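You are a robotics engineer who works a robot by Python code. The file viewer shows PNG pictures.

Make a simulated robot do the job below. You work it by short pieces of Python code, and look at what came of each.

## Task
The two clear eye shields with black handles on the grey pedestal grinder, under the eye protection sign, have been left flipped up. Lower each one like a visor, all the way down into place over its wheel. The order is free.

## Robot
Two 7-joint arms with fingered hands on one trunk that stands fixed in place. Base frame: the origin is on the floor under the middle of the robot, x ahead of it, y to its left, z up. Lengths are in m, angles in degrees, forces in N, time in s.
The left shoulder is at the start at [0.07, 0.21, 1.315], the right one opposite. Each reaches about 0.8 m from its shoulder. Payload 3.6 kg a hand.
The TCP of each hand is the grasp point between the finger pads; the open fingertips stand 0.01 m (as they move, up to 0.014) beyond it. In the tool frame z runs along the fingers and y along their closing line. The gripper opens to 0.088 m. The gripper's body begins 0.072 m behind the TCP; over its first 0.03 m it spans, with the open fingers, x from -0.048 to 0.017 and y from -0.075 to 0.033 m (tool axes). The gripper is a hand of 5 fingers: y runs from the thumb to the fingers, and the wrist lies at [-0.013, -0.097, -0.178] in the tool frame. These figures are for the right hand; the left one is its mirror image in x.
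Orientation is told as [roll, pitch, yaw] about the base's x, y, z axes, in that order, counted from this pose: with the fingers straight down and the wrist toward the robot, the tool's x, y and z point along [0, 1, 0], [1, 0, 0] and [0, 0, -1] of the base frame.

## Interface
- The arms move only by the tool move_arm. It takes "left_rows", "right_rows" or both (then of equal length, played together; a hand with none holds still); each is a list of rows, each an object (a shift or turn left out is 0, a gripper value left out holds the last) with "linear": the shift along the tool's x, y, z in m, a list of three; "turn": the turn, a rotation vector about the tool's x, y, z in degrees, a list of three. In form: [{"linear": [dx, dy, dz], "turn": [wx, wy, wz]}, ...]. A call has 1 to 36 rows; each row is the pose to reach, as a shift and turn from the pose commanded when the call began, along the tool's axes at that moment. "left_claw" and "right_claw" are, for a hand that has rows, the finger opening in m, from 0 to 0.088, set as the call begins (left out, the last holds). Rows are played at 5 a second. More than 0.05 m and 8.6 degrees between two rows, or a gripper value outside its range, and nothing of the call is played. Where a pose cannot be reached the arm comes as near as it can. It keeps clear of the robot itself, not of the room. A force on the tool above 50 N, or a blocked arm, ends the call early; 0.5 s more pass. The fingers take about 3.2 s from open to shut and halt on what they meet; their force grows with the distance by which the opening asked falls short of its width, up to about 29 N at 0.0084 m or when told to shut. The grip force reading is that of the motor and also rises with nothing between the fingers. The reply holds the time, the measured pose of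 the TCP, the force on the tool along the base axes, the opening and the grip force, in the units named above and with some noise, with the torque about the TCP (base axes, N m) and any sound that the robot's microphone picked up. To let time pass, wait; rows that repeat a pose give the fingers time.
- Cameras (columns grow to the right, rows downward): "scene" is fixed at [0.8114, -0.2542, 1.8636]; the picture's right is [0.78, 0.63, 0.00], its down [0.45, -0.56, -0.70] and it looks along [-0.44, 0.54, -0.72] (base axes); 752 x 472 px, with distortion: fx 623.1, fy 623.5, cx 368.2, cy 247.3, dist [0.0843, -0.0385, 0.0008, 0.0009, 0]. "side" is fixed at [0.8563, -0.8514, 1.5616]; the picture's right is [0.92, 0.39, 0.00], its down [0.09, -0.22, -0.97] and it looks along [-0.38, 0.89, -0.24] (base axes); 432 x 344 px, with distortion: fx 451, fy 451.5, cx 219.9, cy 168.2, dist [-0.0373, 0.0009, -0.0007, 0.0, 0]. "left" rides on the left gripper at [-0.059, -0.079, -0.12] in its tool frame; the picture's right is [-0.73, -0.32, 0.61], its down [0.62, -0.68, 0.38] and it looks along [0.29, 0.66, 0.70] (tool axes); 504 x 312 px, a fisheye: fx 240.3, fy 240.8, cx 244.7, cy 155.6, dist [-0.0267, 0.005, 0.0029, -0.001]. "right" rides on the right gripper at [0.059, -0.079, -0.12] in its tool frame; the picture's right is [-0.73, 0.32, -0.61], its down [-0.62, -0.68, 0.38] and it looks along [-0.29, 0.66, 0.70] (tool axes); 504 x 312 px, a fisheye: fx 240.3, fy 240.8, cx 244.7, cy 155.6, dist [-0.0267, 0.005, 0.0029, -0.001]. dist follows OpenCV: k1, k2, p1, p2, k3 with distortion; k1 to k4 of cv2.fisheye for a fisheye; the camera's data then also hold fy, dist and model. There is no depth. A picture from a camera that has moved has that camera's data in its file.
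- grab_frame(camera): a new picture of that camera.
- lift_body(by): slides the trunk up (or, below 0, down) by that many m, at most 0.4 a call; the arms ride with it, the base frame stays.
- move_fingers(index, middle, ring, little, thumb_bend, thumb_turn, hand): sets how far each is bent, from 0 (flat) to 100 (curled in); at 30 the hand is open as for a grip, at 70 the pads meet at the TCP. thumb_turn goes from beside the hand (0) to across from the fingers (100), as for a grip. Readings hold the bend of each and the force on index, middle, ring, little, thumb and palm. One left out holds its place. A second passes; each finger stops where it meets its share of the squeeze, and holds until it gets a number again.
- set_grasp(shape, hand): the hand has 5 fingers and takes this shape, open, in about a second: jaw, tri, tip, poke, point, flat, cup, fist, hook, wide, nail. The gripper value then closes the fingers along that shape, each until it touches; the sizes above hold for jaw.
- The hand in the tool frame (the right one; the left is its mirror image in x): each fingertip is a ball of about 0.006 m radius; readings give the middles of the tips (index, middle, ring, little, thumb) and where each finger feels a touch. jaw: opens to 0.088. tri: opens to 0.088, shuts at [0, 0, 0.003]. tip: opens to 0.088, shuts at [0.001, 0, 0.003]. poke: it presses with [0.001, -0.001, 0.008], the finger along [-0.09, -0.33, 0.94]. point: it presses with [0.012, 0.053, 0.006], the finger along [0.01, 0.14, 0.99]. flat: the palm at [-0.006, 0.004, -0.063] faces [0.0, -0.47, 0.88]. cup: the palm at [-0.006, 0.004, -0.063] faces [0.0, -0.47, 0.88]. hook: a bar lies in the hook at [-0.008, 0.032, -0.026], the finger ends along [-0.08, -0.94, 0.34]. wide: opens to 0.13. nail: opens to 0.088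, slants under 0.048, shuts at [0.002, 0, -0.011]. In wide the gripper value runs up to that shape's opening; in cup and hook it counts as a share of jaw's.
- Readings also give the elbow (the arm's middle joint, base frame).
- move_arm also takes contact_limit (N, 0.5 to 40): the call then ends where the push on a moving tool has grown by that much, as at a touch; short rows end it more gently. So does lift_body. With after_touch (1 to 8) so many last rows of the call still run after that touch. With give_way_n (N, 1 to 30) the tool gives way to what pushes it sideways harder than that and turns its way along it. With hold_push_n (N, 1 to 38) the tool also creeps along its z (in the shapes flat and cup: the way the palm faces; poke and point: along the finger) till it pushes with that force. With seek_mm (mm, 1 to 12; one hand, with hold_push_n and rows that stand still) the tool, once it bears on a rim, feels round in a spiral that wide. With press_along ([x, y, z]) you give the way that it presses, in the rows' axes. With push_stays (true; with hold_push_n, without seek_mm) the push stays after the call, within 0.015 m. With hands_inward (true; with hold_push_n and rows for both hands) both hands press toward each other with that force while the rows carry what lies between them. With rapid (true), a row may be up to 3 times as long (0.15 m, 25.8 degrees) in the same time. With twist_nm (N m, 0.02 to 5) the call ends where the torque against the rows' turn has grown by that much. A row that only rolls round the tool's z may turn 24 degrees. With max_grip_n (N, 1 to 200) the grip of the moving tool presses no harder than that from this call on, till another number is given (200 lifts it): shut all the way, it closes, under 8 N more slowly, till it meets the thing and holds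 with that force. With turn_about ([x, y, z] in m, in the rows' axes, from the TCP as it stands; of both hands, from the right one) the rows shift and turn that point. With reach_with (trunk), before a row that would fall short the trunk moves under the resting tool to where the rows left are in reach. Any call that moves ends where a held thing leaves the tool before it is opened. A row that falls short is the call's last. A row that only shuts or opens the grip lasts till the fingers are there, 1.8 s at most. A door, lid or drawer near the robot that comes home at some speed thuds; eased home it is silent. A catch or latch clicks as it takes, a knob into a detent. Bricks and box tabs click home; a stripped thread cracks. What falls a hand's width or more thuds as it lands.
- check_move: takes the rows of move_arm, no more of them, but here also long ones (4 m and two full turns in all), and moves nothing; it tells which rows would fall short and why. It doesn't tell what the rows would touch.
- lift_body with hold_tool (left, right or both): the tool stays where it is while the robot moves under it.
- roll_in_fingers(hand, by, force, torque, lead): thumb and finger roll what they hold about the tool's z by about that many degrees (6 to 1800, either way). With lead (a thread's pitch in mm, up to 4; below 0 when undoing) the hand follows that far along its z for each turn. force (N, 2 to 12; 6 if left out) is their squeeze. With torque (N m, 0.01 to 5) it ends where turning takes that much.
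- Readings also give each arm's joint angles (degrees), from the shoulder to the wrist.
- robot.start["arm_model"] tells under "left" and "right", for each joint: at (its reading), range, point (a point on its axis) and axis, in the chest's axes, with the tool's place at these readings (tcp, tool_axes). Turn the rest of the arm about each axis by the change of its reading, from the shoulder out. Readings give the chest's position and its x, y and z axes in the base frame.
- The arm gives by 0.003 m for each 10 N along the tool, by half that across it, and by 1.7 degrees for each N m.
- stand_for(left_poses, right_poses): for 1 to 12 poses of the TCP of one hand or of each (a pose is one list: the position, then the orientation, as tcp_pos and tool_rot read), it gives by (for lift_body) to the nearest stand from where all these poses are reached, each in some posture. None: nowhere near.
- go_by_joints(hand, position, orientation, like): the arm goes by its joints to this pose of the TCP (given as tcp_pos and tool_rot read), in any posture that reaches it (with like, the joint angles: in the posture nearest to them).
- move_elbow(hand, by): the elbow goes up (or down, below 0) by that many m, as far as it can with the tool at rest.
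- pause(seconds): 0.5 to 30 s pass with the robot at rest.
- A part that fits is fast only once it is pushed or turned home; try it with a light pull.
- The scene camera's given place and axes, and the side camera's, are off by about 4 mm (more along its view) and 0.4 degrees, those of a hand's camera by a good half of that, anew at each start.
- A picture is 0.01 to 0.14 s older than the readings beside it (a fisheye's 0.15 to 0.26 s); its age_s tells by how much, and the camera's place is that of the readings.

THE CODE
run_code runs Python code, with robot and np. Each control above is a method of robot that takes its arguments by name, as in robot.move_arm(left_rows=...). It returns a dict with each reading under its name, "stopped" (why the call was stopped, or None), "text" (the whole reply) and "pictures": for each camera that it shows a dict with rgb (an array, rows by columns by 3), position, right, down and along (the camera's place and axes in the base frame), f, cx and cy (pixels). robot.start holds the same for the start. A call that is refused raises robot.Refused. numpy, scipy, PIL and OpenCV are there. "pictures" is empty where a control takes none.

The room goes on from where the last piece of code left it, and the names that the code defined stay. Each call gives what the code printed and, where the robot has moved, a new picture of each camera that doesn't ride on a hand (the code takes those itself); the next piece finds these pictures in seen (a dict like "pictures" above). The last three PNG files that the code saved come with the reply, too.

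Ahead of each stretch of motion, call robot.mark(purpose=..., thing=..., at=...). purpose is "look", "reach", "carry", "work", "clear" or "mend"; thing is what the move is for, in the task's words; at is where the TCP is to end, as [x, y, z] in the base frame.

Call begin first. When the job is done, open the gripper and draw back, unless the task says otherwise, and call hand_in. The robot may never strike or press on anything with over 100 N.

Request:
begin()

```text
The code runs in /workdir/runs/start0.
clock: 0.0
left_tcp_pos: [0.4155, 0.3899, 1.3368]
left_tool_rot: [-0.2, 0.0, 0.0]
left_contact_force: [-0.2, -0.8, 0.3]
left_ft_torque: [0.02, -0.02, 0.0]
left_finger_gap: 0.0877
left_gripper_force: 0.2
left_shape: jaw
left_bend: [30.0, 30.0, 30.0, 30.0, 30.0, 97.0]
left_finger forces: [0.0, 0.0, 0.0, 0.0, 0.0, 0.0]
left_fingertips: [[-0.0053, 0.0489, 0.0023], [0.009, 0.0504, 0.0024], [0.0232, 0.0501, -0.0006], [0.0365, 0.0482, -0.0152], [0.0, -0.0506, 0.0009]]
left_joint angles: [21.7, 105.8, 7.9, 115.1, 100.7, -76.4, 27.1]
left_elbow: [0.0635, 0.504, 1.4082]
right_tcp_pos: [0.5355, 0.0084, 1.4596]
right_tool_rot: [0.1, 0.1, 0.0]
right_contact_force: [0.3, -0.3, 0.7]
right_ft_torque: [-0.02, 0.03, 0.01]
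right_finger_gap: 0.0877
right_gripper_force: 0.0
right_shape: jaw
right_bend: [30.0, 30.0, 30.0, 30.0, 30.0, 97.0]
right_finger forces: [0.0, 0.1, 0.0, 0.0, 0.0, 0.1]
right_fingertips: [[0.0047, 0.048, 0.0022], [-0.0099, 0.0501, 0.0034], [-0.0229, 0.0498, 0.0006], [-0.0358, 0.0481, -0.0163], [0.0002, -0.0496, 0.0006]]
right_joint angles: [142.9, 8.4, -109.4, 67.7, -68.8, 80.8, -125.0]
right_elbow: [0.2635, -0.228, 1.5511]
trunk travel left (down, up): [-0.85, 0.09]
chest position: [0.0033, 0.0019, 1.3134]
chest axes: [[1.0, 0.0, -0.0021], [0.0, 1.0, -0.0015], [0.0021, 0.0015, 1.0]]
at 0 s; pictures: scene, side
```

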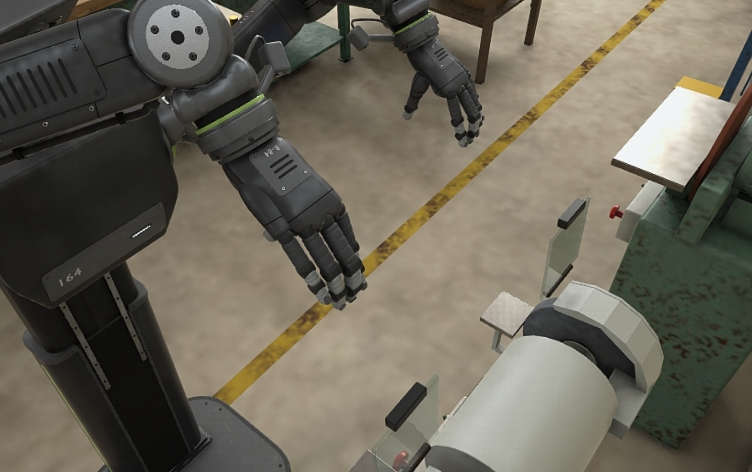

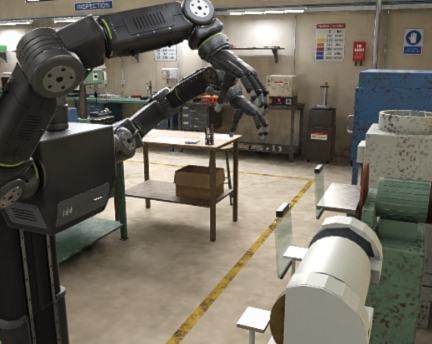

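```python
from PIL import Image
import cv2
print(robot.start.keys())
P={}
for c in ['scene','side','left','right']:
    r=robot.grab_frame(camera=c)
    p=r['pictures'][c]; P[c]=p
    print(c,{k:v for k,v in p.items() if k!='rgb'})
def save(p,name,s=2,box=None):
    im=Image.fromarray(np.asarray(p['rgb']).astype(np.uint8))
    if box: im=im.crop(box)
    im.resize((int(im.width*s),int(im.height*s)),Image.BICUBIC).save(name)
save(P['left'],'l.png',2.5);save(P['right'],'r.png',2.5);save(P['scene'],'s.png',2)
print(robot.start['arm_model'])
```

```text
dict_keys(['stopped', 'text', 'clock', 'left_tcp_pos', 'left_tool_rot', 'left_contact_force', 'left_ft_torque', 'left_finger_gap', 'left_gripper_force', 'left_shape', 'left_bend', 'left_finger forces', 'left_fingertips', 'left_joint angles', 'left_elbow', 'right_tcp_pos', 'right_tool_rot', 'right_contact_force', 'right_ft_torque', 'right_finger_gap', 'right_gripper_force', 'right_shape', 'right_bend', 'right_finger forces', 'right_fingertips', 'right_joint angles', 'right_elbow', 'trunk travel left (down, up)', 'chest position', 'chest axes', 'pictures', 'arm_model'])
scene {'position': array([ 0.8114, -0.2542,  1.8636]), 'right': array([0.7779, 0.6284, 0.    ]), 'down': array([ 0.4502, -0.5573, -0.6977]), 'along': array([-0.4384,  0.5427, -0.7164]), 'f': 623.1, 'cx': 368.2, 'cy': 247.3, 'fy': 623.5, 'dist': array([ 0.0843, -0.0385,  0.0008,  0.0009,  0.    ]), 'model': 'radial', 'age_s': 0.085}
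side {'position': array([ 0.8563, -0.8514,  1.5616]), 'right': array([0.9196, 0.393 , 0.    ]), 'down': array([ 0.0936, -0.219 , -0.9712]), 'along': array([-0.3817,  0.8931, -0.2381]), 'f': 451.0, 'cx': 219.9, 'cy': 168.2, 'fy': 451.5, 'dist': array([-0.0373,  0.0009, -0.0007,  0.    ,  0.    ]), 'model': 'radial', 'age_s': 0.057}
left {'position': array([0.3361, 0.3306, 1.4571]), 'right': array([-0.3225, -0.7276, -0.6055]), 'down': array([-0.6822,  0.6221, -0.3842]), 'along': array([ 0.6562,  0.2892, -0.6971]), 'f': 240.3, 'cx': 244.7, 'cy': 155.6, 'fy': 240.8, 'dist': array([-0.0267,  0.005 ,  0.0029, -0.001 ]), 'model': 'fisheye', 'age_s': 0.177}
right {'position': array([0.4555, 0.0671, 1.5821]), 'right': array([ 0.3231, -0.7255,  0.6076]), 'down': array([-0.6806, -0.6243, -0.3835]), 'along': array([ 0.6575, -0.2897, -0.6955]), 'f': 240.3, 'cx': 244.7, 'cy': 155.6, 'fy': 240.8, 'dist': array([-0.0267,  0.005 ,  0.0029, -0.001 ]), 'model': 'fisheye', 'age_s': 0.199}
{'left': {'at': [21.71, 105.83, 7.86, 115.08, 100.69, -76.44, 27.07], 'range': [[-66.0, 170.0], [-23.0, 147.0], [-147.0, 147.0], [2.0, 144.0], [-164.0, 164.0], [-81.0, 81.0], [-172.0, 172.0]], 'point': [[0.0673, 0.1403, 0.0005], [0.0673, 0.2083, 0.0006], [0.0579, 0.2968, 0.024], [0.0615, 0.5022, 0.093], [0.1471, 0.4859, 0.1371], [0.3117, 0.3983, 0.2037], [0.345, 0.3984, 0.1599]], 'axis': [[0.0, -1.0, -0.0015], [0.9283, -0.0006, 0.3718], [0.1014, -0.9617, -0.2547], [0.4813, 0.2715, -0.8335], [-0.8316, 0.4422, -0.3361], [-0.3617, -0.8904, -0.2764], [-0.6047, -0.0016, 0.7964]], 'slides': [False, False, False, False, False, False, False], 'tcp': [0.4093, 0.386, 0.0262], 'tool_axes': [[-0.0009, 1.0, 0.0013], [1.0, 0.0008, 0.0037], [0.0037, 0.0013, -1.0]]}, 'right': {'at': [142.93, 8.36, -109.41, 67.68, -68.81,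 80.78, -125.03], 'range': [[-66.0, 170.0], [-23.0, 147.0], [-147.0, 147.0], [2.0, 144.0], [-164.0, 164.0], [-81.0, 81.0], [-172.0, 172.0]], 'point': [[0.0673, -0.1444, 0.0001], [0.0673, -0.2123, 0.0], [0.122, -0.2258, 0.0727], [0.2599, -0.2301, 0.2399], [0.3231, -0.1691, 0.2825], [0.4316, -0.0092, 0.3257], [0.4649, -0.0091, 0.2819]], 'axis': [[0.0, -1.0, -0.0015], [0.7992, 0.0009, -0.6011], [0.5947, -0.1466, 0.7904], [-0.7247, 0.3279, 0.6061], [0.5479, 0.8076, 0.2181], [-0.6516, 0.5756, -0.4941], [0.6055, 0.0024, -0.7958]], 'slides': [False, False, False, False, False, False, False], 'tcp': [0.5293, 0.0039, 0.1483], 'tool_axes': [[0.0001, 1.0, 0.0031], [1.0, -0.0001, 0.0047], [0.0047, 0.0031, -1.0]]}}
at 0 s; pictures: l.png, r.png, s.png
```

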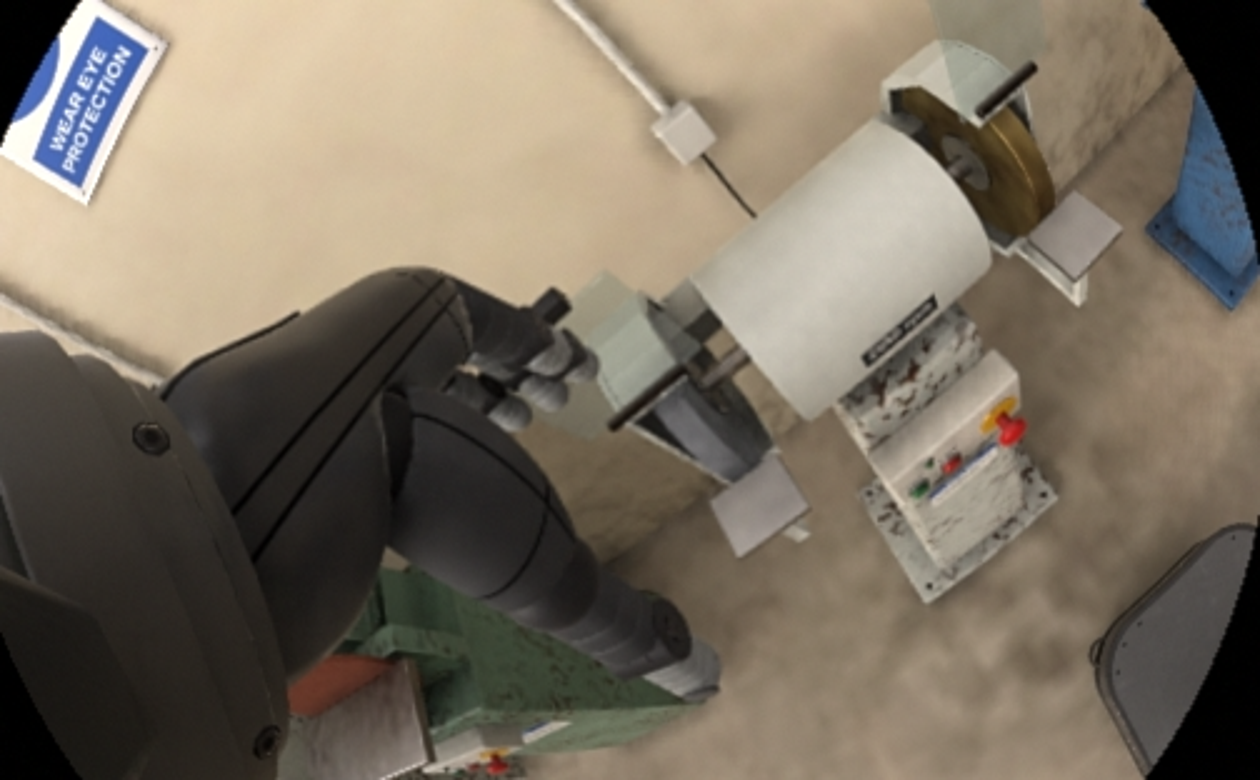

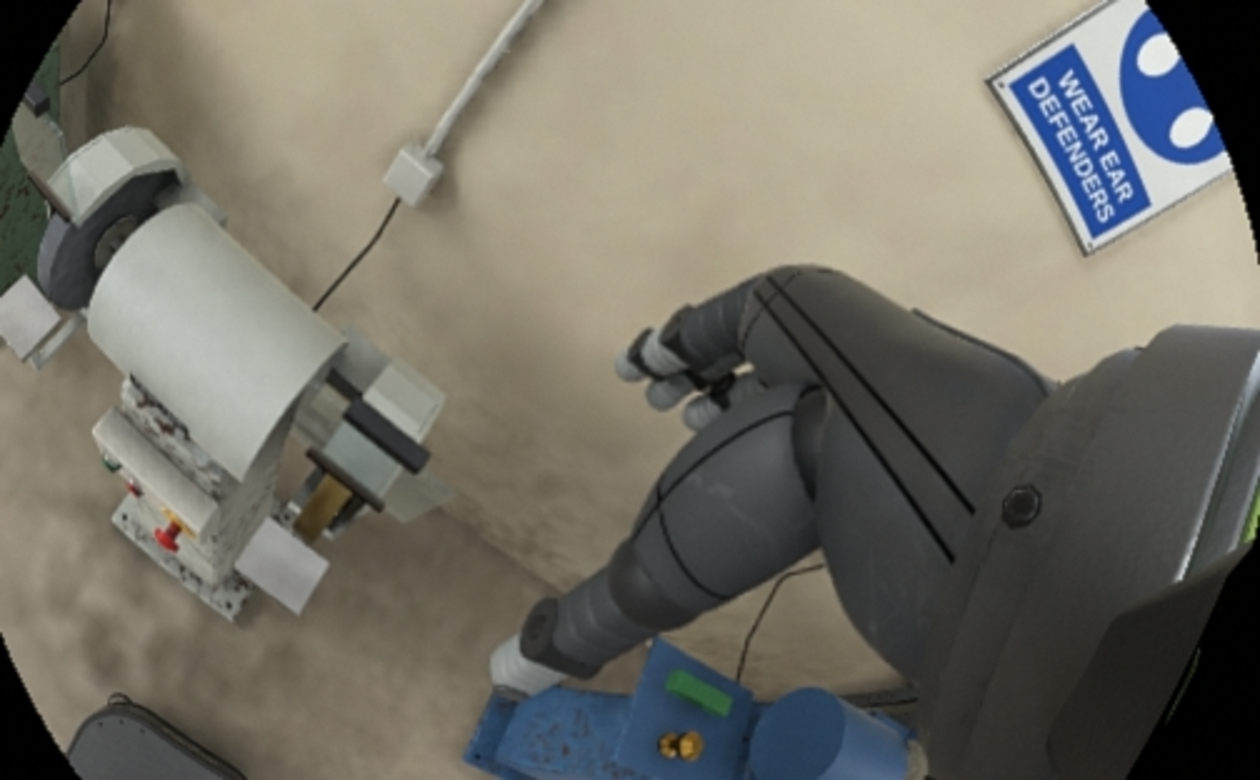

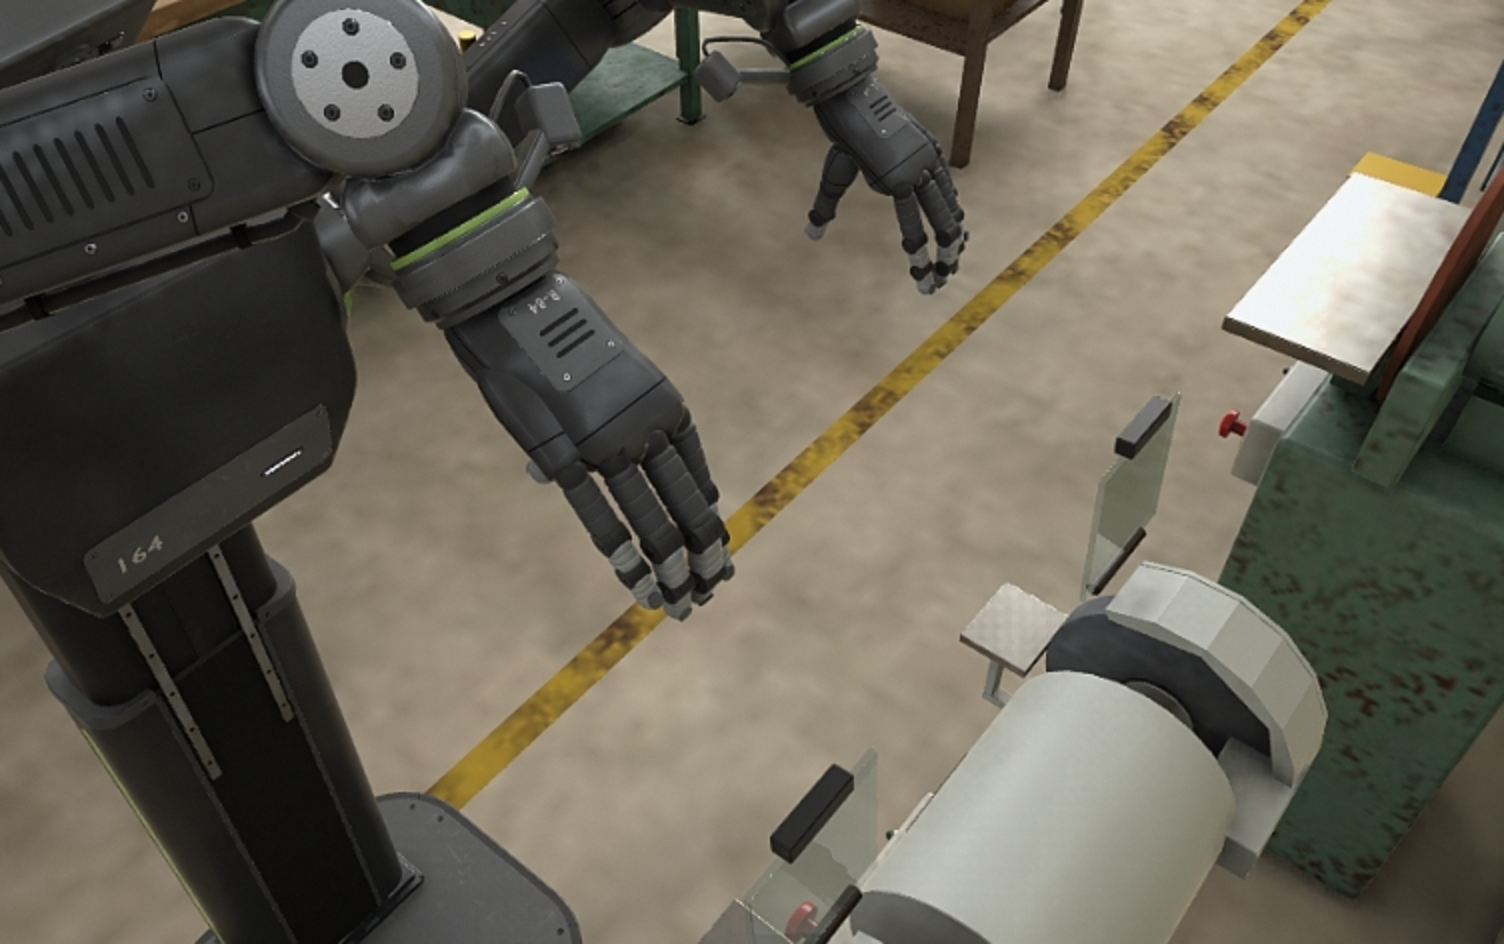

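```python
def avg(c,n=8):
    ims=[]
    for i in range(n):
        p=robot.grab_frame(camera=c)['pictures'][c]; ims.append(np.asarray(p['rgb']).astype(float))
    p=dict(p); p['rgb']=np.mean(ims,0); return p
from PIL import ImageDraw
def crop(p,name,box,s,pts=None,step=10):
    im=Image.fromarray(np.clip(np.asarray(p['rgb']),0,255).astype(np.uint8)).crop(box)
    im=im.resize((im.width*s,im.height*s),Image.BICUBIC)
    d=ImageDraw.Draw(im)
    for x in range((box[0]//step+1)*step,box[2],step):
        X=(x-box[0]+.5)*s; d.line([(X,0),(X,8)],fill=(255,255,0)); d.text((X+2,8),str(x),fill=(255,255,0))
    for y in range((box[1]//step+1)*step,box[3],step):
        Y=(y-box[1]+.5)*s; d.line([(0,Y),(8,Y)],fill=(255,255,0)); d.text((10,Y-5),str(y),fill=(255,255,0))
    if pts is not None:
        for u,v in pts:
            X=(u-box[0]+.5)*s;Y=(v-box[1]+.5)*s
            d.ellipse([X-2,Y-2,X+2,Y+2],fill=(255,0,0))
    im.save(name)
for c in P: P[c]=avg(c,5)
crop(P['scene'],'a.png',(510,180,630,320),8)
crop(P['scene'],'b.png',(350,360,470,472),8)
crop(P['side'],'c.png',(230,150,370,340),6)
```

```text
at 0 s; pictures: a.png, b.png, c.png
```

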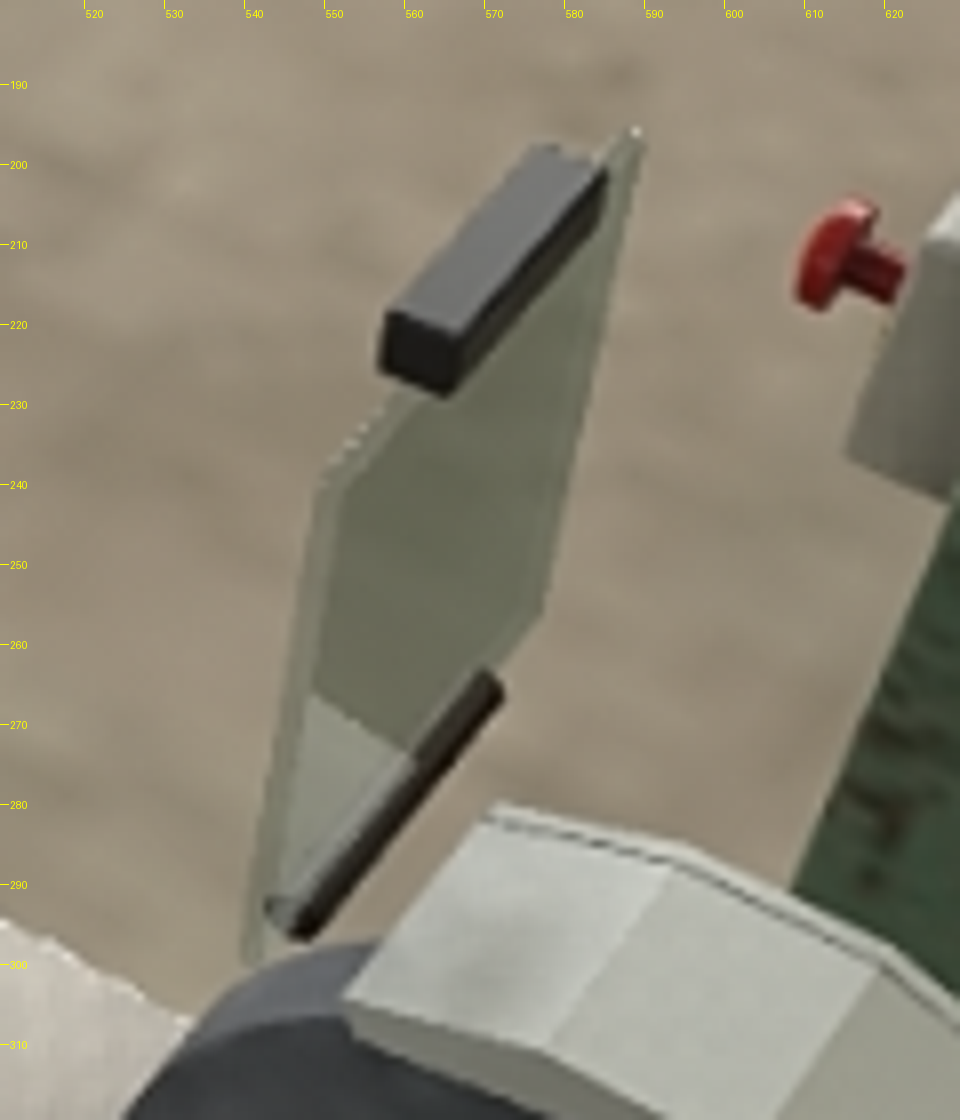

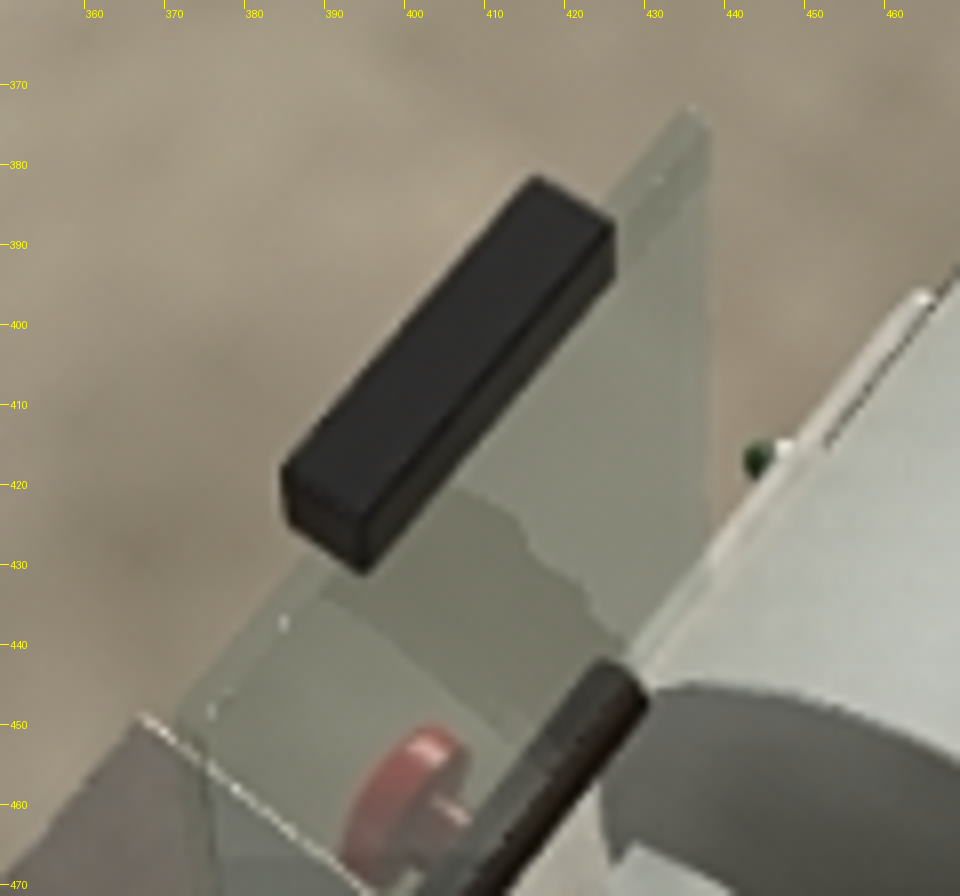

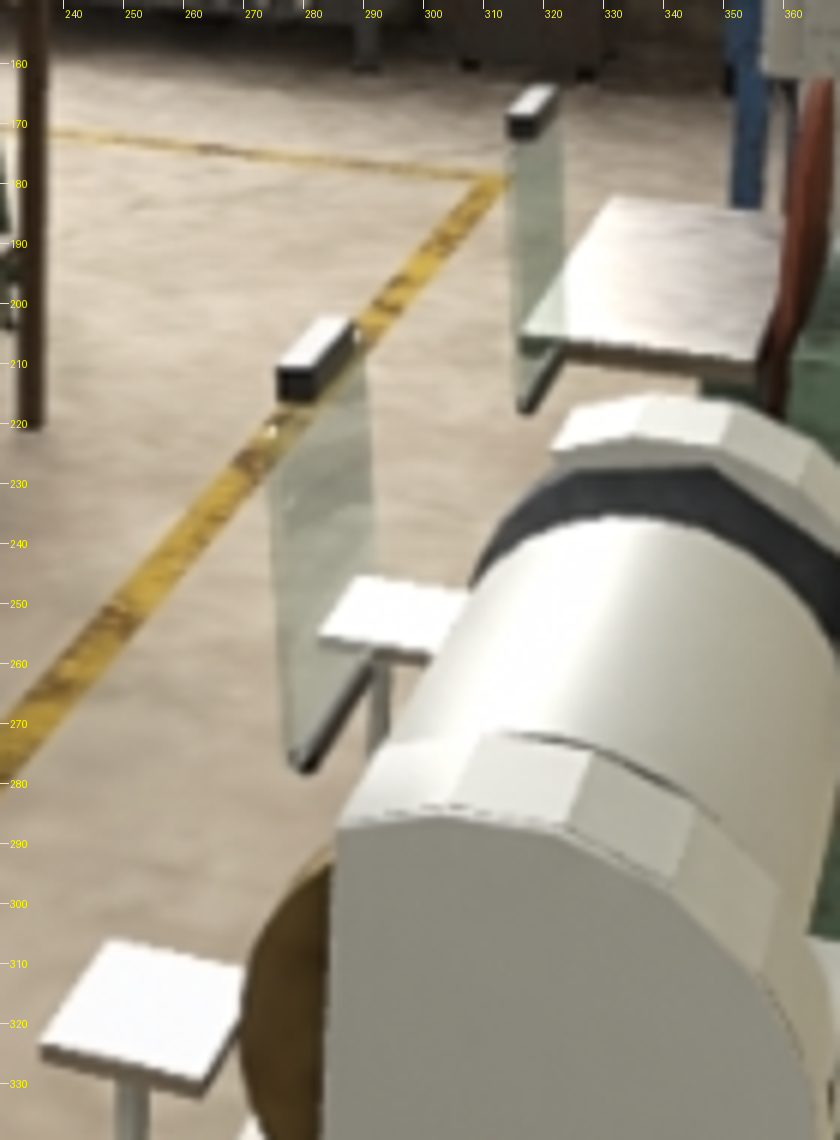

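```python
def KD(p):
    return np.array([[p['f'],0,p['cx']],[0,p['fy'],p['cy']],[0,0,1]],float),np.array(p['dist'],float)
def Rc(p): return np.array([p['right'],p['down'],p['along']],float)
def ray(p,uv):
    K,D=KD(p); a=np.array(uv,float).reshape(1,1,2)
    n=(cv2.fisheye.undistortPoints(a,K,D) if p['model']=='fisheye' else cv2.undistortPoints(a,K,D)).ravel()
    d=Rc(p).T@np.array([n[0],n[1],1]); return np.array(p['position'],float),d/np.linalg.norm(d)
def proj(p,X):
    K,D=KD(p); X=np.array(X,float).reshape(-1,3); Y=((X-p['position'])@Rc(p).T).reshape(-1,1,3)
    f=cv2.fisheye.projectPoints if p['model']=='fisheye' else cv2.projectPoints
    return f(Y,np.zeros(3),np.zeros(3),K,D)[0].reshape(-1,2)
def tri(obs):
    A=np.zeros((3,3));b=np.zeros(3);rs=[]
    for p,uv in obs:
        o,d=ray(p,uv);M=np.eye(3)-np.outer(d,d);A+=M;b+=M@o;rs.append((o,M))
    X=np.linalg.solve(A,b);return X.round(4),[round(np.linalg.norm(M@(X-o)),4) for o,M in rs]
S,D_,L,R=P['scene'],P['side'],P['left'],P['right']
print('L handle top near-front',tri([(S,(557.8,218.3)),(D_,(314,168.5))]))
print('L handle top near-back',tri([(S,(566.6,221.3)),(D_,(318.7,168.8))]))
print('L handle top far-front',tri([(S,(576.8,197.4)),(D_,(317.8,163.5))]))
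print('L handle top far-back',tri([(S,(585.5,200.3)),(D_,(322.4,163.7))]))
print('L hinge near',tri([(S,(545.7,294.2)),(D_,(317.2,217))]))
print('L hinge far',tri([(S,(570,265)),(D_,(322.5,207.5))]))
print('R handle top near-front',tri([(S,(384.6,418)),(D_,(275.6,210.5))]))
print('R handle top near-back',tri([(S,(394.4,424)),(D_,(281.6,211))]))
print('R handle top far-front',tri([(S,(416.4,381.2)),(D_,(283,202.2))]))
print('R handle top far-back',tri([(S,(426.2,387.3)),(D_,(288.6,202.7))]))
print('R hinge far',tri([(S,(427,445)),(D_,(291,260))]))
crop(L,'a.png',(200,90,340,230),7)
crop(L,'b.png',(340,0,470,130),7)
crop(R,'c.png',(80,120,200,255),7)
```

```text
L handle top near-front (array([0.6087, 0.4276, 1.2483]), [np.float64(0.0009), np.float64(0.0009)])
L handle top near-back (array([0.6216, 0.4297, 1.2483]), [np.float64(0.0005), np.float64(0.0005)])
L handle top far-front (array([0.6095, 0.4823, 1.2514]), [np.float64(0.0016), np.float64(0.0016)])
L handle top far-back (array([0.6226, 0.4837, 1.2518]), [np.float64(0.0012), np.float64(0.0012)])
L hinge near (array([0.6281, 0.415 , 1.1059]), [np.float64(0.0009), np.float64(0.0009)])
L hinge far (array([0.6299, 0.4899, 1.1121]), [np.float64(0.0016), np.float64(0.0016)])
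R handle top near-front (array([0.6107, 0.022 , 1.2494]), [np.float64(0.0002), np.float64(0.0002)])
R handle top near-back (array([0.6234, 0.023 , 1.2498]), [np.float64(0.0001), np.float64(0.0001)])
R handle top far-front (array([0.6109, 0.0803, 1.2502]), [np.float64(0.0004), np.float64(0.0004)])
R handle top far-back (array([0.6238, 0.0806, 1.2505]), [np.float64(0.0007), np.float64(0.0007)])
R hinge far (array([0.6315, 0.0887, 1.1114]), [np.float64(0.0005), np.float64(0.0005)])
at 0 s; pictures: a.png, b.png, c.png
```

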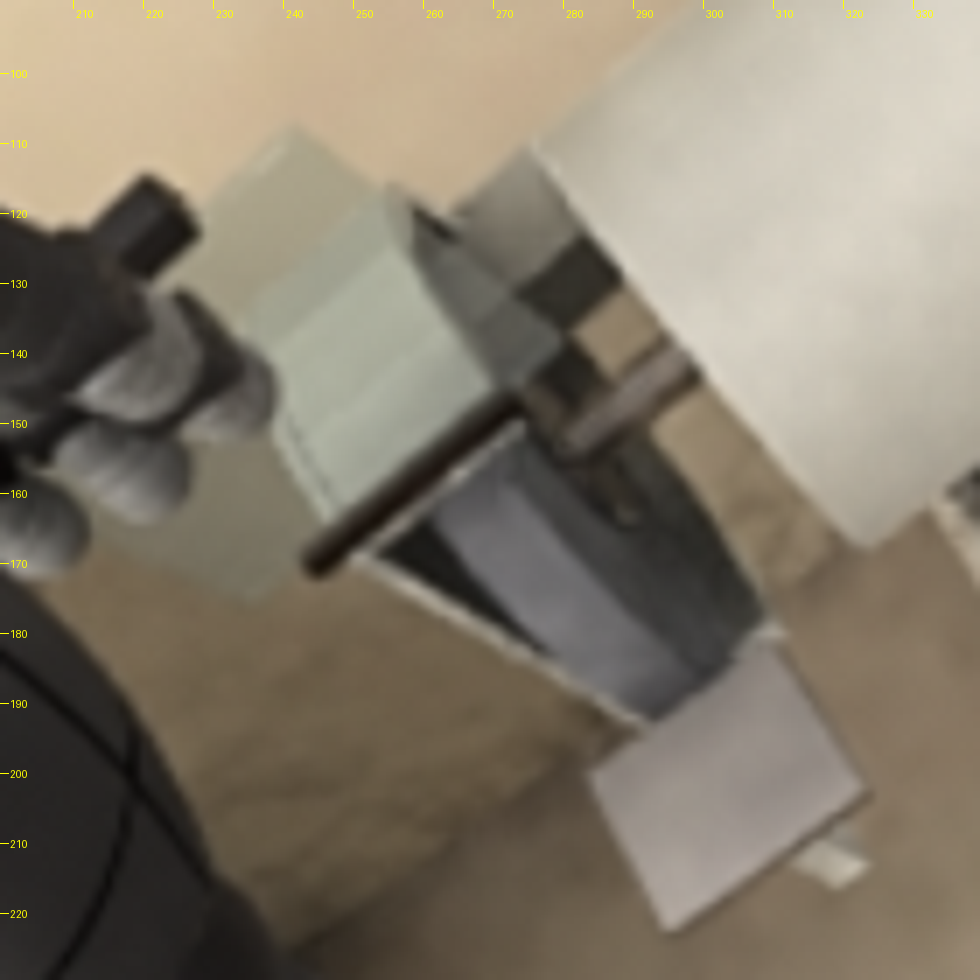

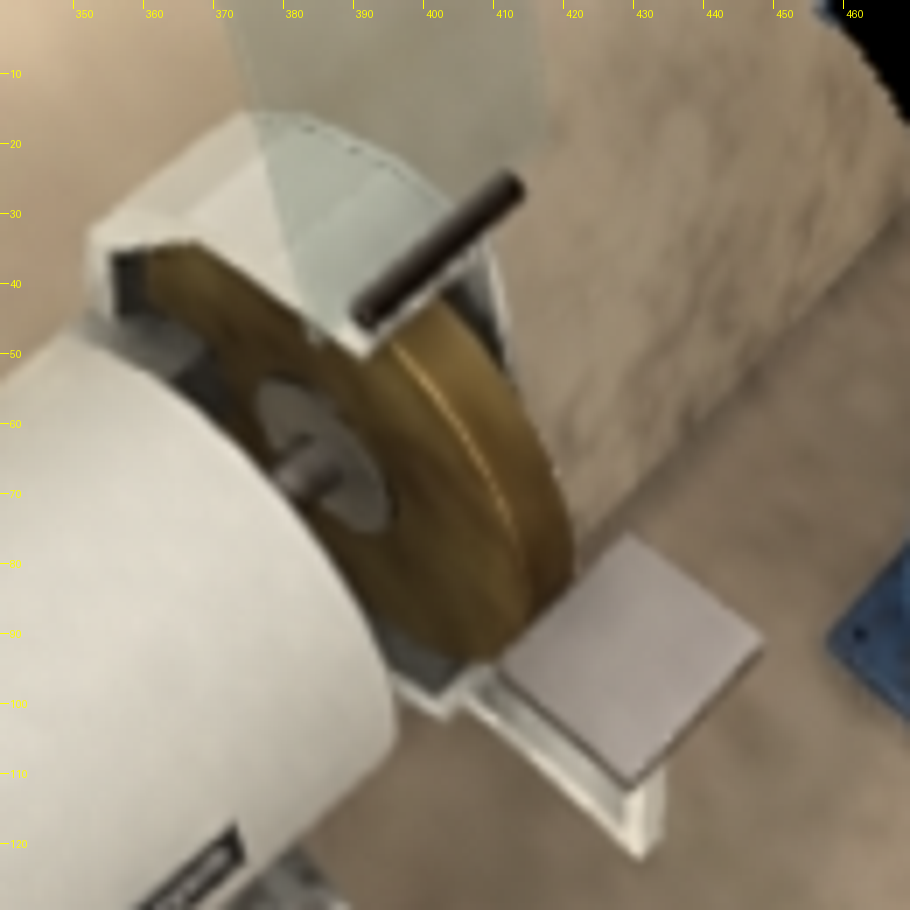

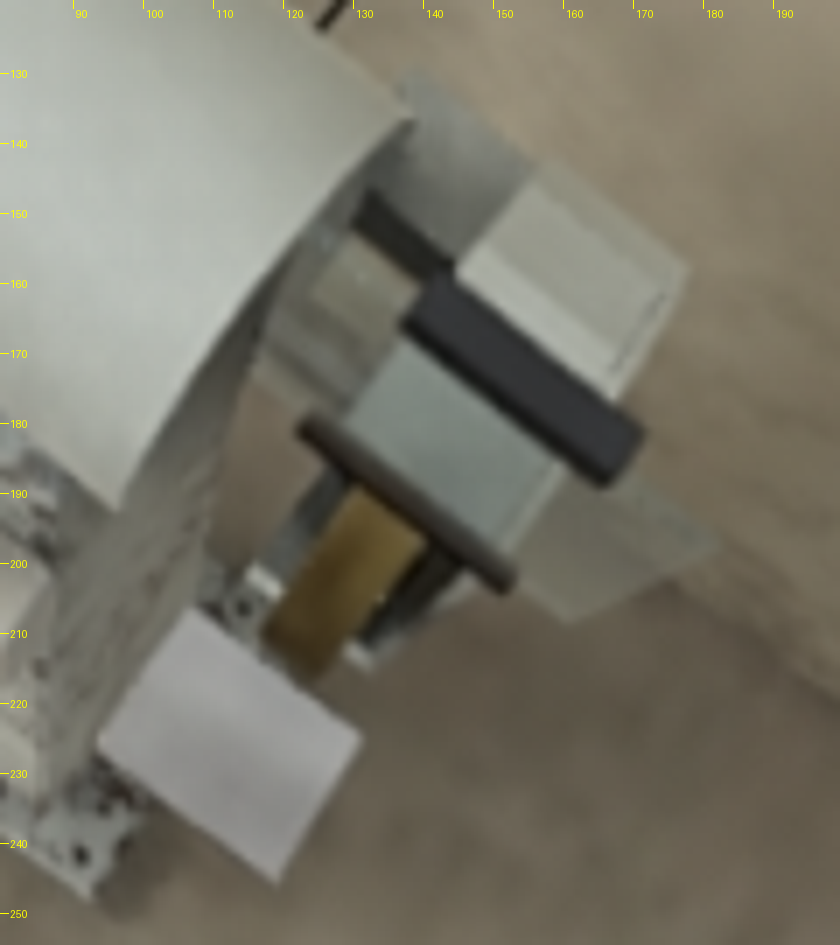

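```python
print('L hinge near',tri([(S,(545.7,294.2)),(D_,(317.2,217)),(L,(273.5,147.3))]))
print('L hinge far',tri([(S,(570,265)),(D_,(322.5,207.5)),(L,(243.8,170.6))]))
print('R hinge far',tri([(S,(427,445)),(L,(390.8,45)),(R,(122.8,179.8))]))
print('R hinge near',tri([(D_,(280,276.5)),(L,(413.5,25.3)),(R,(152.6,202.8))]))
print('R handle top near-front',tri([(S,(384.6,418)),(D_,(275.6,210.5)),(R,(167.3,187.6))]))
print('R handle top near-back',tri([(S,(394.4,424)),(D_,(281.6,211)),(R,(171.6,181.4))]))
print('R handle top far-back',tri([(S,(426.2,387.3)),(D_,(288.6,202.7)),(R,(142.6,158))]))
print('L handle top near-back',tri([(S,(566.6,221.3)),(D_,(318.7,168.8)),(L,(220.8,114.2))]))
print('R rest front near',tri([(D_,(236,323.5)),(L,(448.6,90.4)),(R,(119,245.8))]))
print('R rest front far',tri([(D_,(247.5,306)),(L,(429.4,111.3)),(R,(93.3,225.2))]))
print('R rest back near',tri([(D_,(263,329.8)),(L,(429.5,75.7)),(R,(131.2,225))]))
print('L rest front near',tri([(D_,(282.5,255.3)),(L,(323.6,202.4)),(S,(480,317))]))
print('R plate top far',tri([(S,(436.8,373.5)),(D_,(289.8,204))]))
print('R plate top near',tri([(S,(372.5,450)),(D_,(274,221)),(R,(182,197))]))
from scipy.spatial.transform import Rotation as Rot
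R0=np.array([[0,1,0],[1,0,0],[0,0,-1.]]).T
def RT(rpy): return Rot.from_euler('xyz',rpy,degrees=True).as_matrix()@R0
def rows_from(p0,R_0,poses):
    return [{'linear':(R_0.T@(np.array(p)-p0)).tolist(),'turn':Rot.from_matrix(R_0.T@Rm).as_rotvec(degrees=True).tolist()} for p,Rm in poses]
st=robot.start
cur={h:(np.array(st[h+'_tcp_pos']),RT(st[h+'_tool_rot'])) for h in ['left','right']}
H={'left':np.array([0.630,0.453,1.110]),'right':np.array([0.630,0.051,1.110])}
def er(a): a=np.radians(a); return np.array([-np.sin(a),0,np.cos(a)])
def en(a): a=np.radians(a); return np.array([np.cos(a),0,np.sin(a)])
for h in ['left','right']:
  for p0,p1 in [(-5,-125),(0,-90),(-10,-70)]:
    poses=[(H[h]+0.19*er(5),RT([0,p0,0]))]+[(H[h]+0.135*er(a),RT([0,p0+(p1-p0)*(a-5)/120,0])) for a in np.arange(5,126,10)]
    r=robot.check_move(**{h+'_rows':rows_from(*cur[h],poses)})
    print(h,p0,p1,r['text'])
```

```text
L hinge near (array([0.6293, 0.4127, 1.1083]), [np.float64(0.0004), np.float64(0.0022), np.float64(0.0018)])
L hinge far (array([0.6302, 0.4889, 1.1128]), [np.float64(0.0015), np.float64(0.0018), np.float64(0.0003)])
R hinge far (array([0.6319, 0.0905, 1.1083]), [np.float64(0.0017), np.float64(0.0035), np.float64(0.0022)])
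R hinge near (array([0.6314, 0.0105, 1.1077]), [np.float64(0.0032), np.float64(0.0027), np.float64(0.0006)])
R handle top near-front (array([0.6118, 0.0211, 1.2508]), [np.float64(0.0005), np.float64(0.0013), np.float64(0.0013)])
R handle top near-back (array([0.6246, 0.0212, 1.2516]), [np.float64(0.0009), np.float64(0.0013), np.float64(0.0012)])
R handle top far-back (array([0.6247, 0.0788, 1.2521]), [np.float64(0.001), np.float64(0.0014), np.float64(0.0009)])
L handle top near-back (array([0.6237, 0.4219, 1.2528]), [np.float64(0.0019), np.float64(0.0027), np.float64(0.0015)])
R rest front near (array([0.5331, 0.0097, 0.9685]), [np.float64(0.0042), np.float64(0.0047), np.float64(0.0008)])
R rest front far (array([0.5333, 0.0902, 0.9693]), [np.float64(0.0051), np.float64(0.0034), np.float64(0.0025)])
R rest back near (array([0.5973, 0.0106, 0.9684]), [np.float64(0.0035), np.float64(0.0037), np.float64(0.0006)])
L rest front near (array([0.5315, 0.4106, 0.9711]), [np.float64(0.0044), np.float64(0.0037), np.float64(0.0013)])
R plate top far (array([0.6191, 0.1104, 1.2379]), [np.float64(0.0006), np.float64(0.0006)])
R plate top near (array([ 0.6194, -0.0097,  1.2385]), [np.float64(0.0007), np.float64(0.0026), np.float64(0.0023)])
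left -5 -125 left hand would fall short: row 13, 14 (row 13: joint 6 at its end (1 is at the shoulder); short by 0.011 m and 5.0 degrees; the last pose is in reach with the trunk moved by -0.15 m; with reach_with the robot looks for a place from which the rows are in reach)
left fingertips at the last pose, as now bent (base frame): [[0.491, 0.448, 1.076], [0.491, 0.462, 1.077], [0.489, 0.476, 1.076], [0.477, 0.489, 1.065], [0.547, 0.453, 0.994]]
left 0 -90 every row is in reach
left fingertips at the last pose, as now bent (base frame): [[0.519, 0.448, 1.083], [0.52, 0.462, 1.085], [0.517, 0.476, 1.085], [0.501, 0.489, 1.083], [0.518, 0.453, 0.985]]
left -10 -70 every row is in reach
left fingertips at the last pose, as now bent (base frame): [[0.536, 0.448, 1.08], [0.537, 0.462, 1.08], [0.534, 0.476, 1.082], [0.519, 0.489, 1.085], [0.501, 0.453, 0.987]]
right -5 -125 right hand would fall short: row 7, 8, 9, 10, 11, 12, 13, 14 (row 7: the arm would meet the robot's body; short by 0.019 m and 8.0 degrees; the last pose is in reach with the trunk moved by -0.15 m; with reach_with the robot looks for a place from which the rows are in reach)
right fingertips at the last pose, as now bent (base frame): [[0.493, 0.054, 1.075], [0.493, 0.04, 1.077], [0.49, 0.026, 1.075], [0.478, 0.013, 1.064], [0.549, 0.049, 0.994]]
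right 0 -90 right hand would fall short: row 8, 9, 10, 11, 12, 13, 14 (row 8: the arm would meet the robot's body; short by 0.007 m and 2.0 degrees; another posture of the arm reaches the last pose; with reach_with the robot looks for a place from which the rows are in reach)
right fingertips at the last pose, as now bent (base frame): [[0.521, 0.054, 1.083], [0.522, 0.04, 1.084], [0.519, 0.026, 1.084], [0.503, 0.013, 1.082], [0.52, 0.049, 0.984]]
right -10 -70 right hand would fall short: row 9, 10, 11, 12, 13, 14 (row 9: the arm would meet the robot's body; short by 0.017 m and 4.0 degrees; another posture of the arm reaches the last pose; with reach_with the robot looks for a place from which the rows are in reach)
right fingertips at the last pose, as now bent (base frame): [[0.538, 0.054, 1.079], [0.539, 0.04, 1.08], [0.536, 0.026, 1.081], [0.52, 0.013, 1.085], [0.503, 0.049, 0.987]]
at 0 s; pictures: scene, side
```

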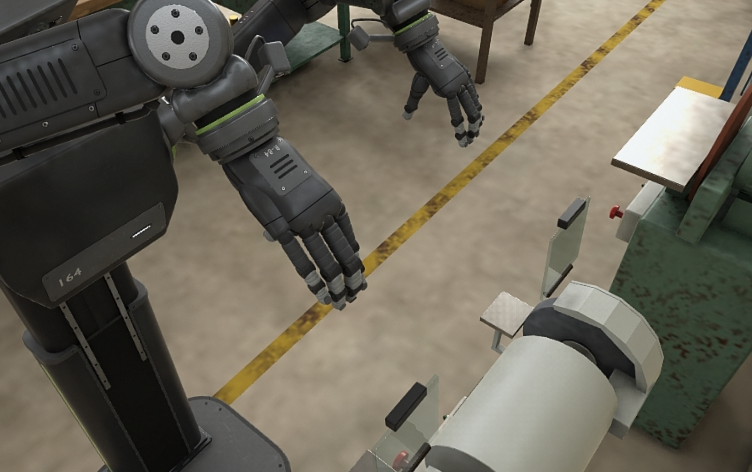

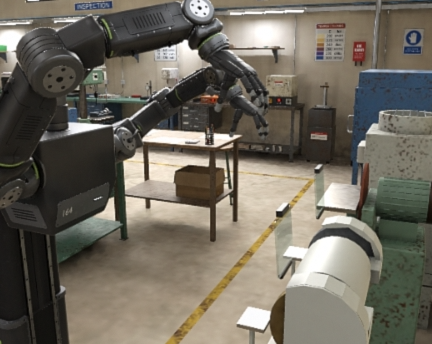

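```python
from scipy.optimize import least_squares
AM=st['arm_model']; CH=np.array(st['chest position']); CA=np.array(st['chest axes']).T
def fk(h,q,dz=0):
    m=AM[h]; Rm=np.eye(3); t=np.zeros(3); pts=[]
    for i in range(7):
        p=np.array(m['point'][i]); a=np.array(m['axis'][i]); a=a/np.linalg.norm(a)
        pts.append(Rm@p+t)
        Ri=Rot.from_rotvec(a*np.radians(q[i]-m['at'][i])).as_matrix()
        t=Rm@(p-Ri@p)+t; Rm=Rm@Ri
    o=CH+[0,0,dz]
    return o+CA@(Rm@np.array(m['tcp'])+t), CA@Rm@np.array(m['tool_axes']).T, [o+CA@p for p in pts]
def ik(h,p,Rm,q0,dz=0,w=2e-5,elb=None):
    rg=np.array(AM[h]['range'])
    def f(q):
        P_,R_,pts=fk(h,q,dz)
        e=[P_-p,0.3*Rot.from_matrix(R_@Rm.T).as_rotvec(),w*(q-q0)]
        if elb is not None: e.append(0.02*(pts[3]-elb))
        return np.concatenate(e)
    s=least_squares(f,np.clip(q0,rg[:,0]+.01,rg[:,1]-.01),bounds=(rg[:,0],rg[:,1]))
    return s.x,np.linalg.norm(s.fun[:6])
np.set_printoptions(precision=3,suppress=True,linewidth=160)
for h in AM: print(h,fk(h,AM[h]['at'])[0],fk(h,AM[h]['at'])[2][3])
q0=np.array(AM['right']['at'])
for pit in [-5,-15]:
  for elb in [[0.28,-0.2,1.55],[0.32,-0.28,1.45],[0.35,-0.3,1.35],[0.33,-0.25,1.2],[0.3,-0.15,1.15]]:
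    q,e=ik('right',H['right']+0.18*er(5),RT([0,pit,0]),q0,elb=np.array(elb),w=2e-6)
    print(pit,q.round(0),round(e,4),fk('right',q)[2][3])
for h in ['right','left']:
  q=np.array(AM[h]['at'])
  for a in np.arange(5,126,15):
    q,e=ik(h,H[h]+0.135*er(a),RT([0,-5-(a-5)*0.85,0]),q)
    print(h,a,q.round(0),round(e,4),fk(h,q)[2][3],fk(h,q)[2][5])
```

```text
left [0.413 0.388 1.338] [0.065 0.504 1.406]
right [0.533 0.006 1.461] [ 0.264 -0.228  1.553]
-5 [ 135.   -5. -134.   72.  -69.   50. -113.] 0.0 [ 0.298 -0.163  1.516]
-5 [ 117.    5. -103.   72. -101.   72. -110.] 0.0 [ 0.349 -0.21   1.447]
-5 [ 108.    6.  -89.   72. -112.   81. -113.] 0.0001 [ 0.364 -0.215  1.409]
-5 [ 108.    6.  -89.   72. -112.   81. -113.] 0.0001 [ 0.364 -0.215  1.409]
-5 [ 108.    6.  -89.   72. -112.   81. -113.] 0.0001 [ 0.364 -0.215  1.409]
-15 [ 137.   -3. -133.   82.  -89.   47.  -94.] 0.0 [ 0.292 -0.173  1.524]
-15 [ 117.    8. -104.   82. -113.   71.  -99.] 0.0 [ 0.347 -0.225  1.448]
-15 [ 106.    9.  -89.   82. -125.   81. -105.] 0.0 [ 0.366 -0.231  1.398]
-15 [ 106.    9.  -89.   82. -125.   81. -105.] 0.0001 [ 0.366 -0.231  1.398]
-15 [ 106.    9.  -89.   82. -125.   81. -105.] 0.0001 [ 0.366 -0.231  1.398]
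right 5 [ 124.    1. -121.   74.  -90.   57. -104.] 0.0 [ 0.335 -0.192  1.47 ] [0.506 0.038 1.413]
right 20 [ 128.    4. -123.   95. -113.   59.  -77.] 0.0 [ 0.323 -0.206  1.49 ] [0.437 0.038 1.377]
right 35 [ 128.    2. -125.  109. -132.   71.  -56.] 0.0 [ 0.324 -0.197  1.489] [0.379 0.038 1.325]
right 50 [ 132.  -11. -135.  116. -140.   81.  -33.] 0.0 [ 0.306 -0.132  1.496] [0.334 0.038 1.26 ]
right 65 [ 136.  -23. -145.  117. -141.   81.  -17.] 0.0431 [ 0.279 -0.075  1.496] [0.327 0.027 1.226]
right 80 [ 133.  -23. -147.  115. -145.   81.  -18.] 0.1137 [ 0.288 -0.076  1.486] [0.341 0.026 1.217]
right 95 [ 129.  -23. -147.  108. -148.   81.  -23.] 0.1835 [ 0.302 -0.076  1.467] [0.358 0.043 1.205]
right 110 [  97.  -23. -147.   69. -164.   81.  -40.] 0.2415 [ 0.348 -0.076  1.322] [0.438 0.106 1.112]
right 125 [  88.  -23. -147.   54. -164.   81.  -41.] 0.29 [ 0.346 -0.076  1.277] [0.469 0.11  1.088]
left 5 [-42. 125.  30.  73. 117. -40.   4.] 0.0 [0.215 0.452 1.438] [0.506 0.466 1.413]
left 20 [-28. 109.  24.  94.  88. -31.  23.] 0.0 [0.147 0.496 1.401] [0.437 0.466 1.377]
left 35 [-24.  87.  29. 108.  60. -32.  31.] 0.0 [0.092 0.517 1.299] [0.379 0.466 1.325]
left 50 [-25.  67.  31. 115.  44. -25.  28.] 0.0 [0.048 0.498 1.206] [0.334 0.466 1.26 ]
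left 65 [-25.  52.  29. 115.  35. -10.  22.] 0.0 [0.017 0.46  1.141] [0.306 0.466 1.186]
left 80 [-24.  43.  23. 108.  30.  12.  17.] 0.0 [0.006 0.427 1.104] [0.296 0.466 1.108]
left 95 [-18.  37.  15.  94.  25.  35.  16.] 0.0 [0.024 0.402 1.077] [0.305 0.466 1.029]
left 110 [-6. 32.  8. 74. 20. 58. 18.] 0.0 [0.073 0.377 1.054] [0.333 0.466 0.954]
left 125 [12. 21. 18. 46.  0. 81. 27.] 0.0098 [0.156 0.328 1.042] [0.373 0.461 0.897]
at 0 s; pictures: none, as the robot has not moved
```

```python
rng=np.random.default_rng(0)
rg=np.array(AM['right']['range'])
for a,pit in [(5,-5),(5,-15),(60,-52),(115,-100)]:
    sols=[]
    for i in range(30):
        q,e=ik('right',H['right']+0.135*er(a),RT([0,pit,0]),rng.uniform(rg[:,0],rg[:,1]),w=1e-6)
        if e<1e-3: sols.append(np.r_[q.round(0),fk('right',q)[2][3]])
    print(a,pit)
    for s in sorted(sols,key=lambda s:(np.sign(s[5]),s[-1])): print('  ',s[:7],s[7:])
```

```text
5 -5
   [101.   7. -87.  74.  60. -81.  69.] [ 0.373 -0.219  1.374]
   [101.   7. -87.  74.  60. -81.  69.] [ 0.373 -0.219  1.374]
   [101.   7. -87.  74.  60. -81.  69.] [ 0.373 -0.219  1.374]
   [101.   7. -87.  74.  60. -81.  69.] [ 0.373 -0.219  1.374]
   [ 122.    2. -118.   74.   87.  -60.   76.] [ 0.34  -0.197  1.463]
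   [ 137.  -12. -147.   74.  121.  -38.   68.] [ 0.289 -0.129  1.515]
   [ 101.    7.  -87.   74. -120.   81. -111.] [ 0.373 -0.219  1.373]
   [ 112.    6. -104.   74. -106.   70. -106.] [ 0.359 -0.214  1.423]
   [ 117.    4. -111.   74. -100.   65. -105.] [ 0.35  -0.207  1.444]
   [ 126.   -0. -125.   74.  -87.   55. -104.] [ 0.33  -0.186  1.479]
5 -15
   [ 99.  10. -88.  84.  48. -81.  77.] [ 0.374 -0.233  1.363]
   [ 99.  10. -88.  84.  48. -81.  77.] [ 0.374 -0.233  1.363]
   [ 99.  10. -88.  84.  48. -81.  77.] [ 0.374 -0.233  1.363]
   [ 99.  10. -88.  84.  48. -81.  77.] [ 0.374 -0.233  1.363]
   [105.   9. -96.  84.  54. -76.  81.] [ 0.368 -0.232  1.392]
   [ 112.    8. -104.   84.   60.  -70.   85.] [ 0.359 -0.227  1.42 ]
   [ 118.    6. -113.   84.   67.  -64.   88.] [ 0.347 -0.217  1.449]
   [ 122.    4. -118.   84.   70.  -60.   90.] [ 0.339 -0.209  1.464]
   [ 127.    1. -125.   84.   76.  -54.   92.] [ 0.326 -0.193  1.485]
   [ 129.   -1. -129.   84.   79.  -51.   93.] [ 0.319 -0.185  1.494]
   [ 120.    5. -116.   84. -111.   61.  -91.] [ 0.343 -0.212  1.459]
   [ 125.    2. -123.   84. -106.   56.  -89.] [ 0.331 -0.199  1.478]
   [ 140.  -13. -147.   84.  -84.   34.  -86.] [ 0.278 -0.127  1.526]
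60 -52
   [ 15.  -9. -46. 117. -54. -64.  39.] [ 0.167 -0.139  1.03 ]
   [  8. -17. -41. 117. -56. -56.  32.] [ 0.132 -0.105  1.031]
   [  7. -18. -41. 117. -57. -54.  31.] [ 0.127 -0.1    1.032]
   [  3. -22. -39. 117. -58. -50.  27.] [ 0.11  -0.08   1.037]
   [  3. -22. -38. 117. -58. -49.  27.] [ 0.107 -0.077  1.038]
   [ 22.  -3. -52. 117. -51. -72.  46.] [ 0.204 -0.171  1.038]
   [  2. -23. -38. 117. -58. -48.  26.] [ 0.105 -0.074  1.039]
   [  2. -23. -38. 117. -58. -48.  26.] [ 0.105 -0.074  1.039]
   [  2. -23. -38. 117. -58. -48.  26.] [ 0.104 -0.074  1.039]
   [ 32.   3. -60. 117. -46. -81.  54.] [ 0.245 -0.203  1.06 ]
   [ 32.   3. -60. 117. -46. -81.  54.] [ 0.245 -0.203  1.06 ]
   [ 32.   3. -60. 117. -46. -81.  54.] [ 0.245 -0.203  1.06 ]
   [ 32.   3. -60. 117. -46. -81.  54.] [ 0.245 -0.203  1.06 ]
   [ 32.   3. -60. 117. -46. -81.  54.] [ 0.245 -0.203  1.06 ]
   [  13.  -11.  -45.  117.  125.   62. -143.] [ 0.159 -0.131  1.029]
   [  13.  -11.  -45.  117.  125.   62. -143.] [ 0.159 -0.131  1.029]
   [  10.  -14.  -43.  117.  124.   58. -146.] [ 0.143 -0.115  1.029]
   [  32.    3.  -60.  117.  134.   81. -126.] [ 0.245 -0.203  1.06 ]
115 -100
   [  11.   -7.  -45.   64. -146.  -72.  134.] [ 0.15  -0.154  1.021]
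   [  21.    0.  -64.   64. -125.  -81.  125.] [ 0.193 -0.185  1.032]
   [  21.    0.  -65.   64. -125.  -81.  125.] [ 0.193 -0.186  1.032]
   [  21.    0.  -65.   64. -125.  -81.  125.] [ 0.193 -0.186  1.032]
   [  7. -12. -34.  64.  20.  69. -39.] [ 0.13  -0.13   1.022]
   [  4. -18. -24.  64.   7.  67. -32.] [ 0.115 -0.106  1.027]
   [ 20.  -1. -61.  64.  52.  79. -54.] [ 0.186 -0.182  1.029]
   [ 21.   0. -64.  64.  55.  81. -55.] [ 0.192 -0.185  1.031]
   [ 21.   0. -64.  64.  55.  81. -55.] [ 0.193 -0.185  1.032]
   [ 21.   0. -64.  64.  55.  81. -55.] [ 0.193 -0.186  1.032]
   [  2. -22. -17.  64.  -3.  67. -26.] [ 0.107 -0.087  1.034]
   [  2. -22. -17.  64.  -3.  67. -26.] [ 0.107 -0.087  1.034]
   [  2. -23. -16.  64.  -4.  67. -26.] [ 0.107 -0.085  1.034]
   [  2. -23. -16.  64.  -4.  67. -26.] [ 0.107 -0.085  1.034]
   [  2. -23. -16.  64.  -4.  67. -26.] [ 0.107 -0.085  1.034]
at 0 s; pictures: none, as the robot has not moved
```

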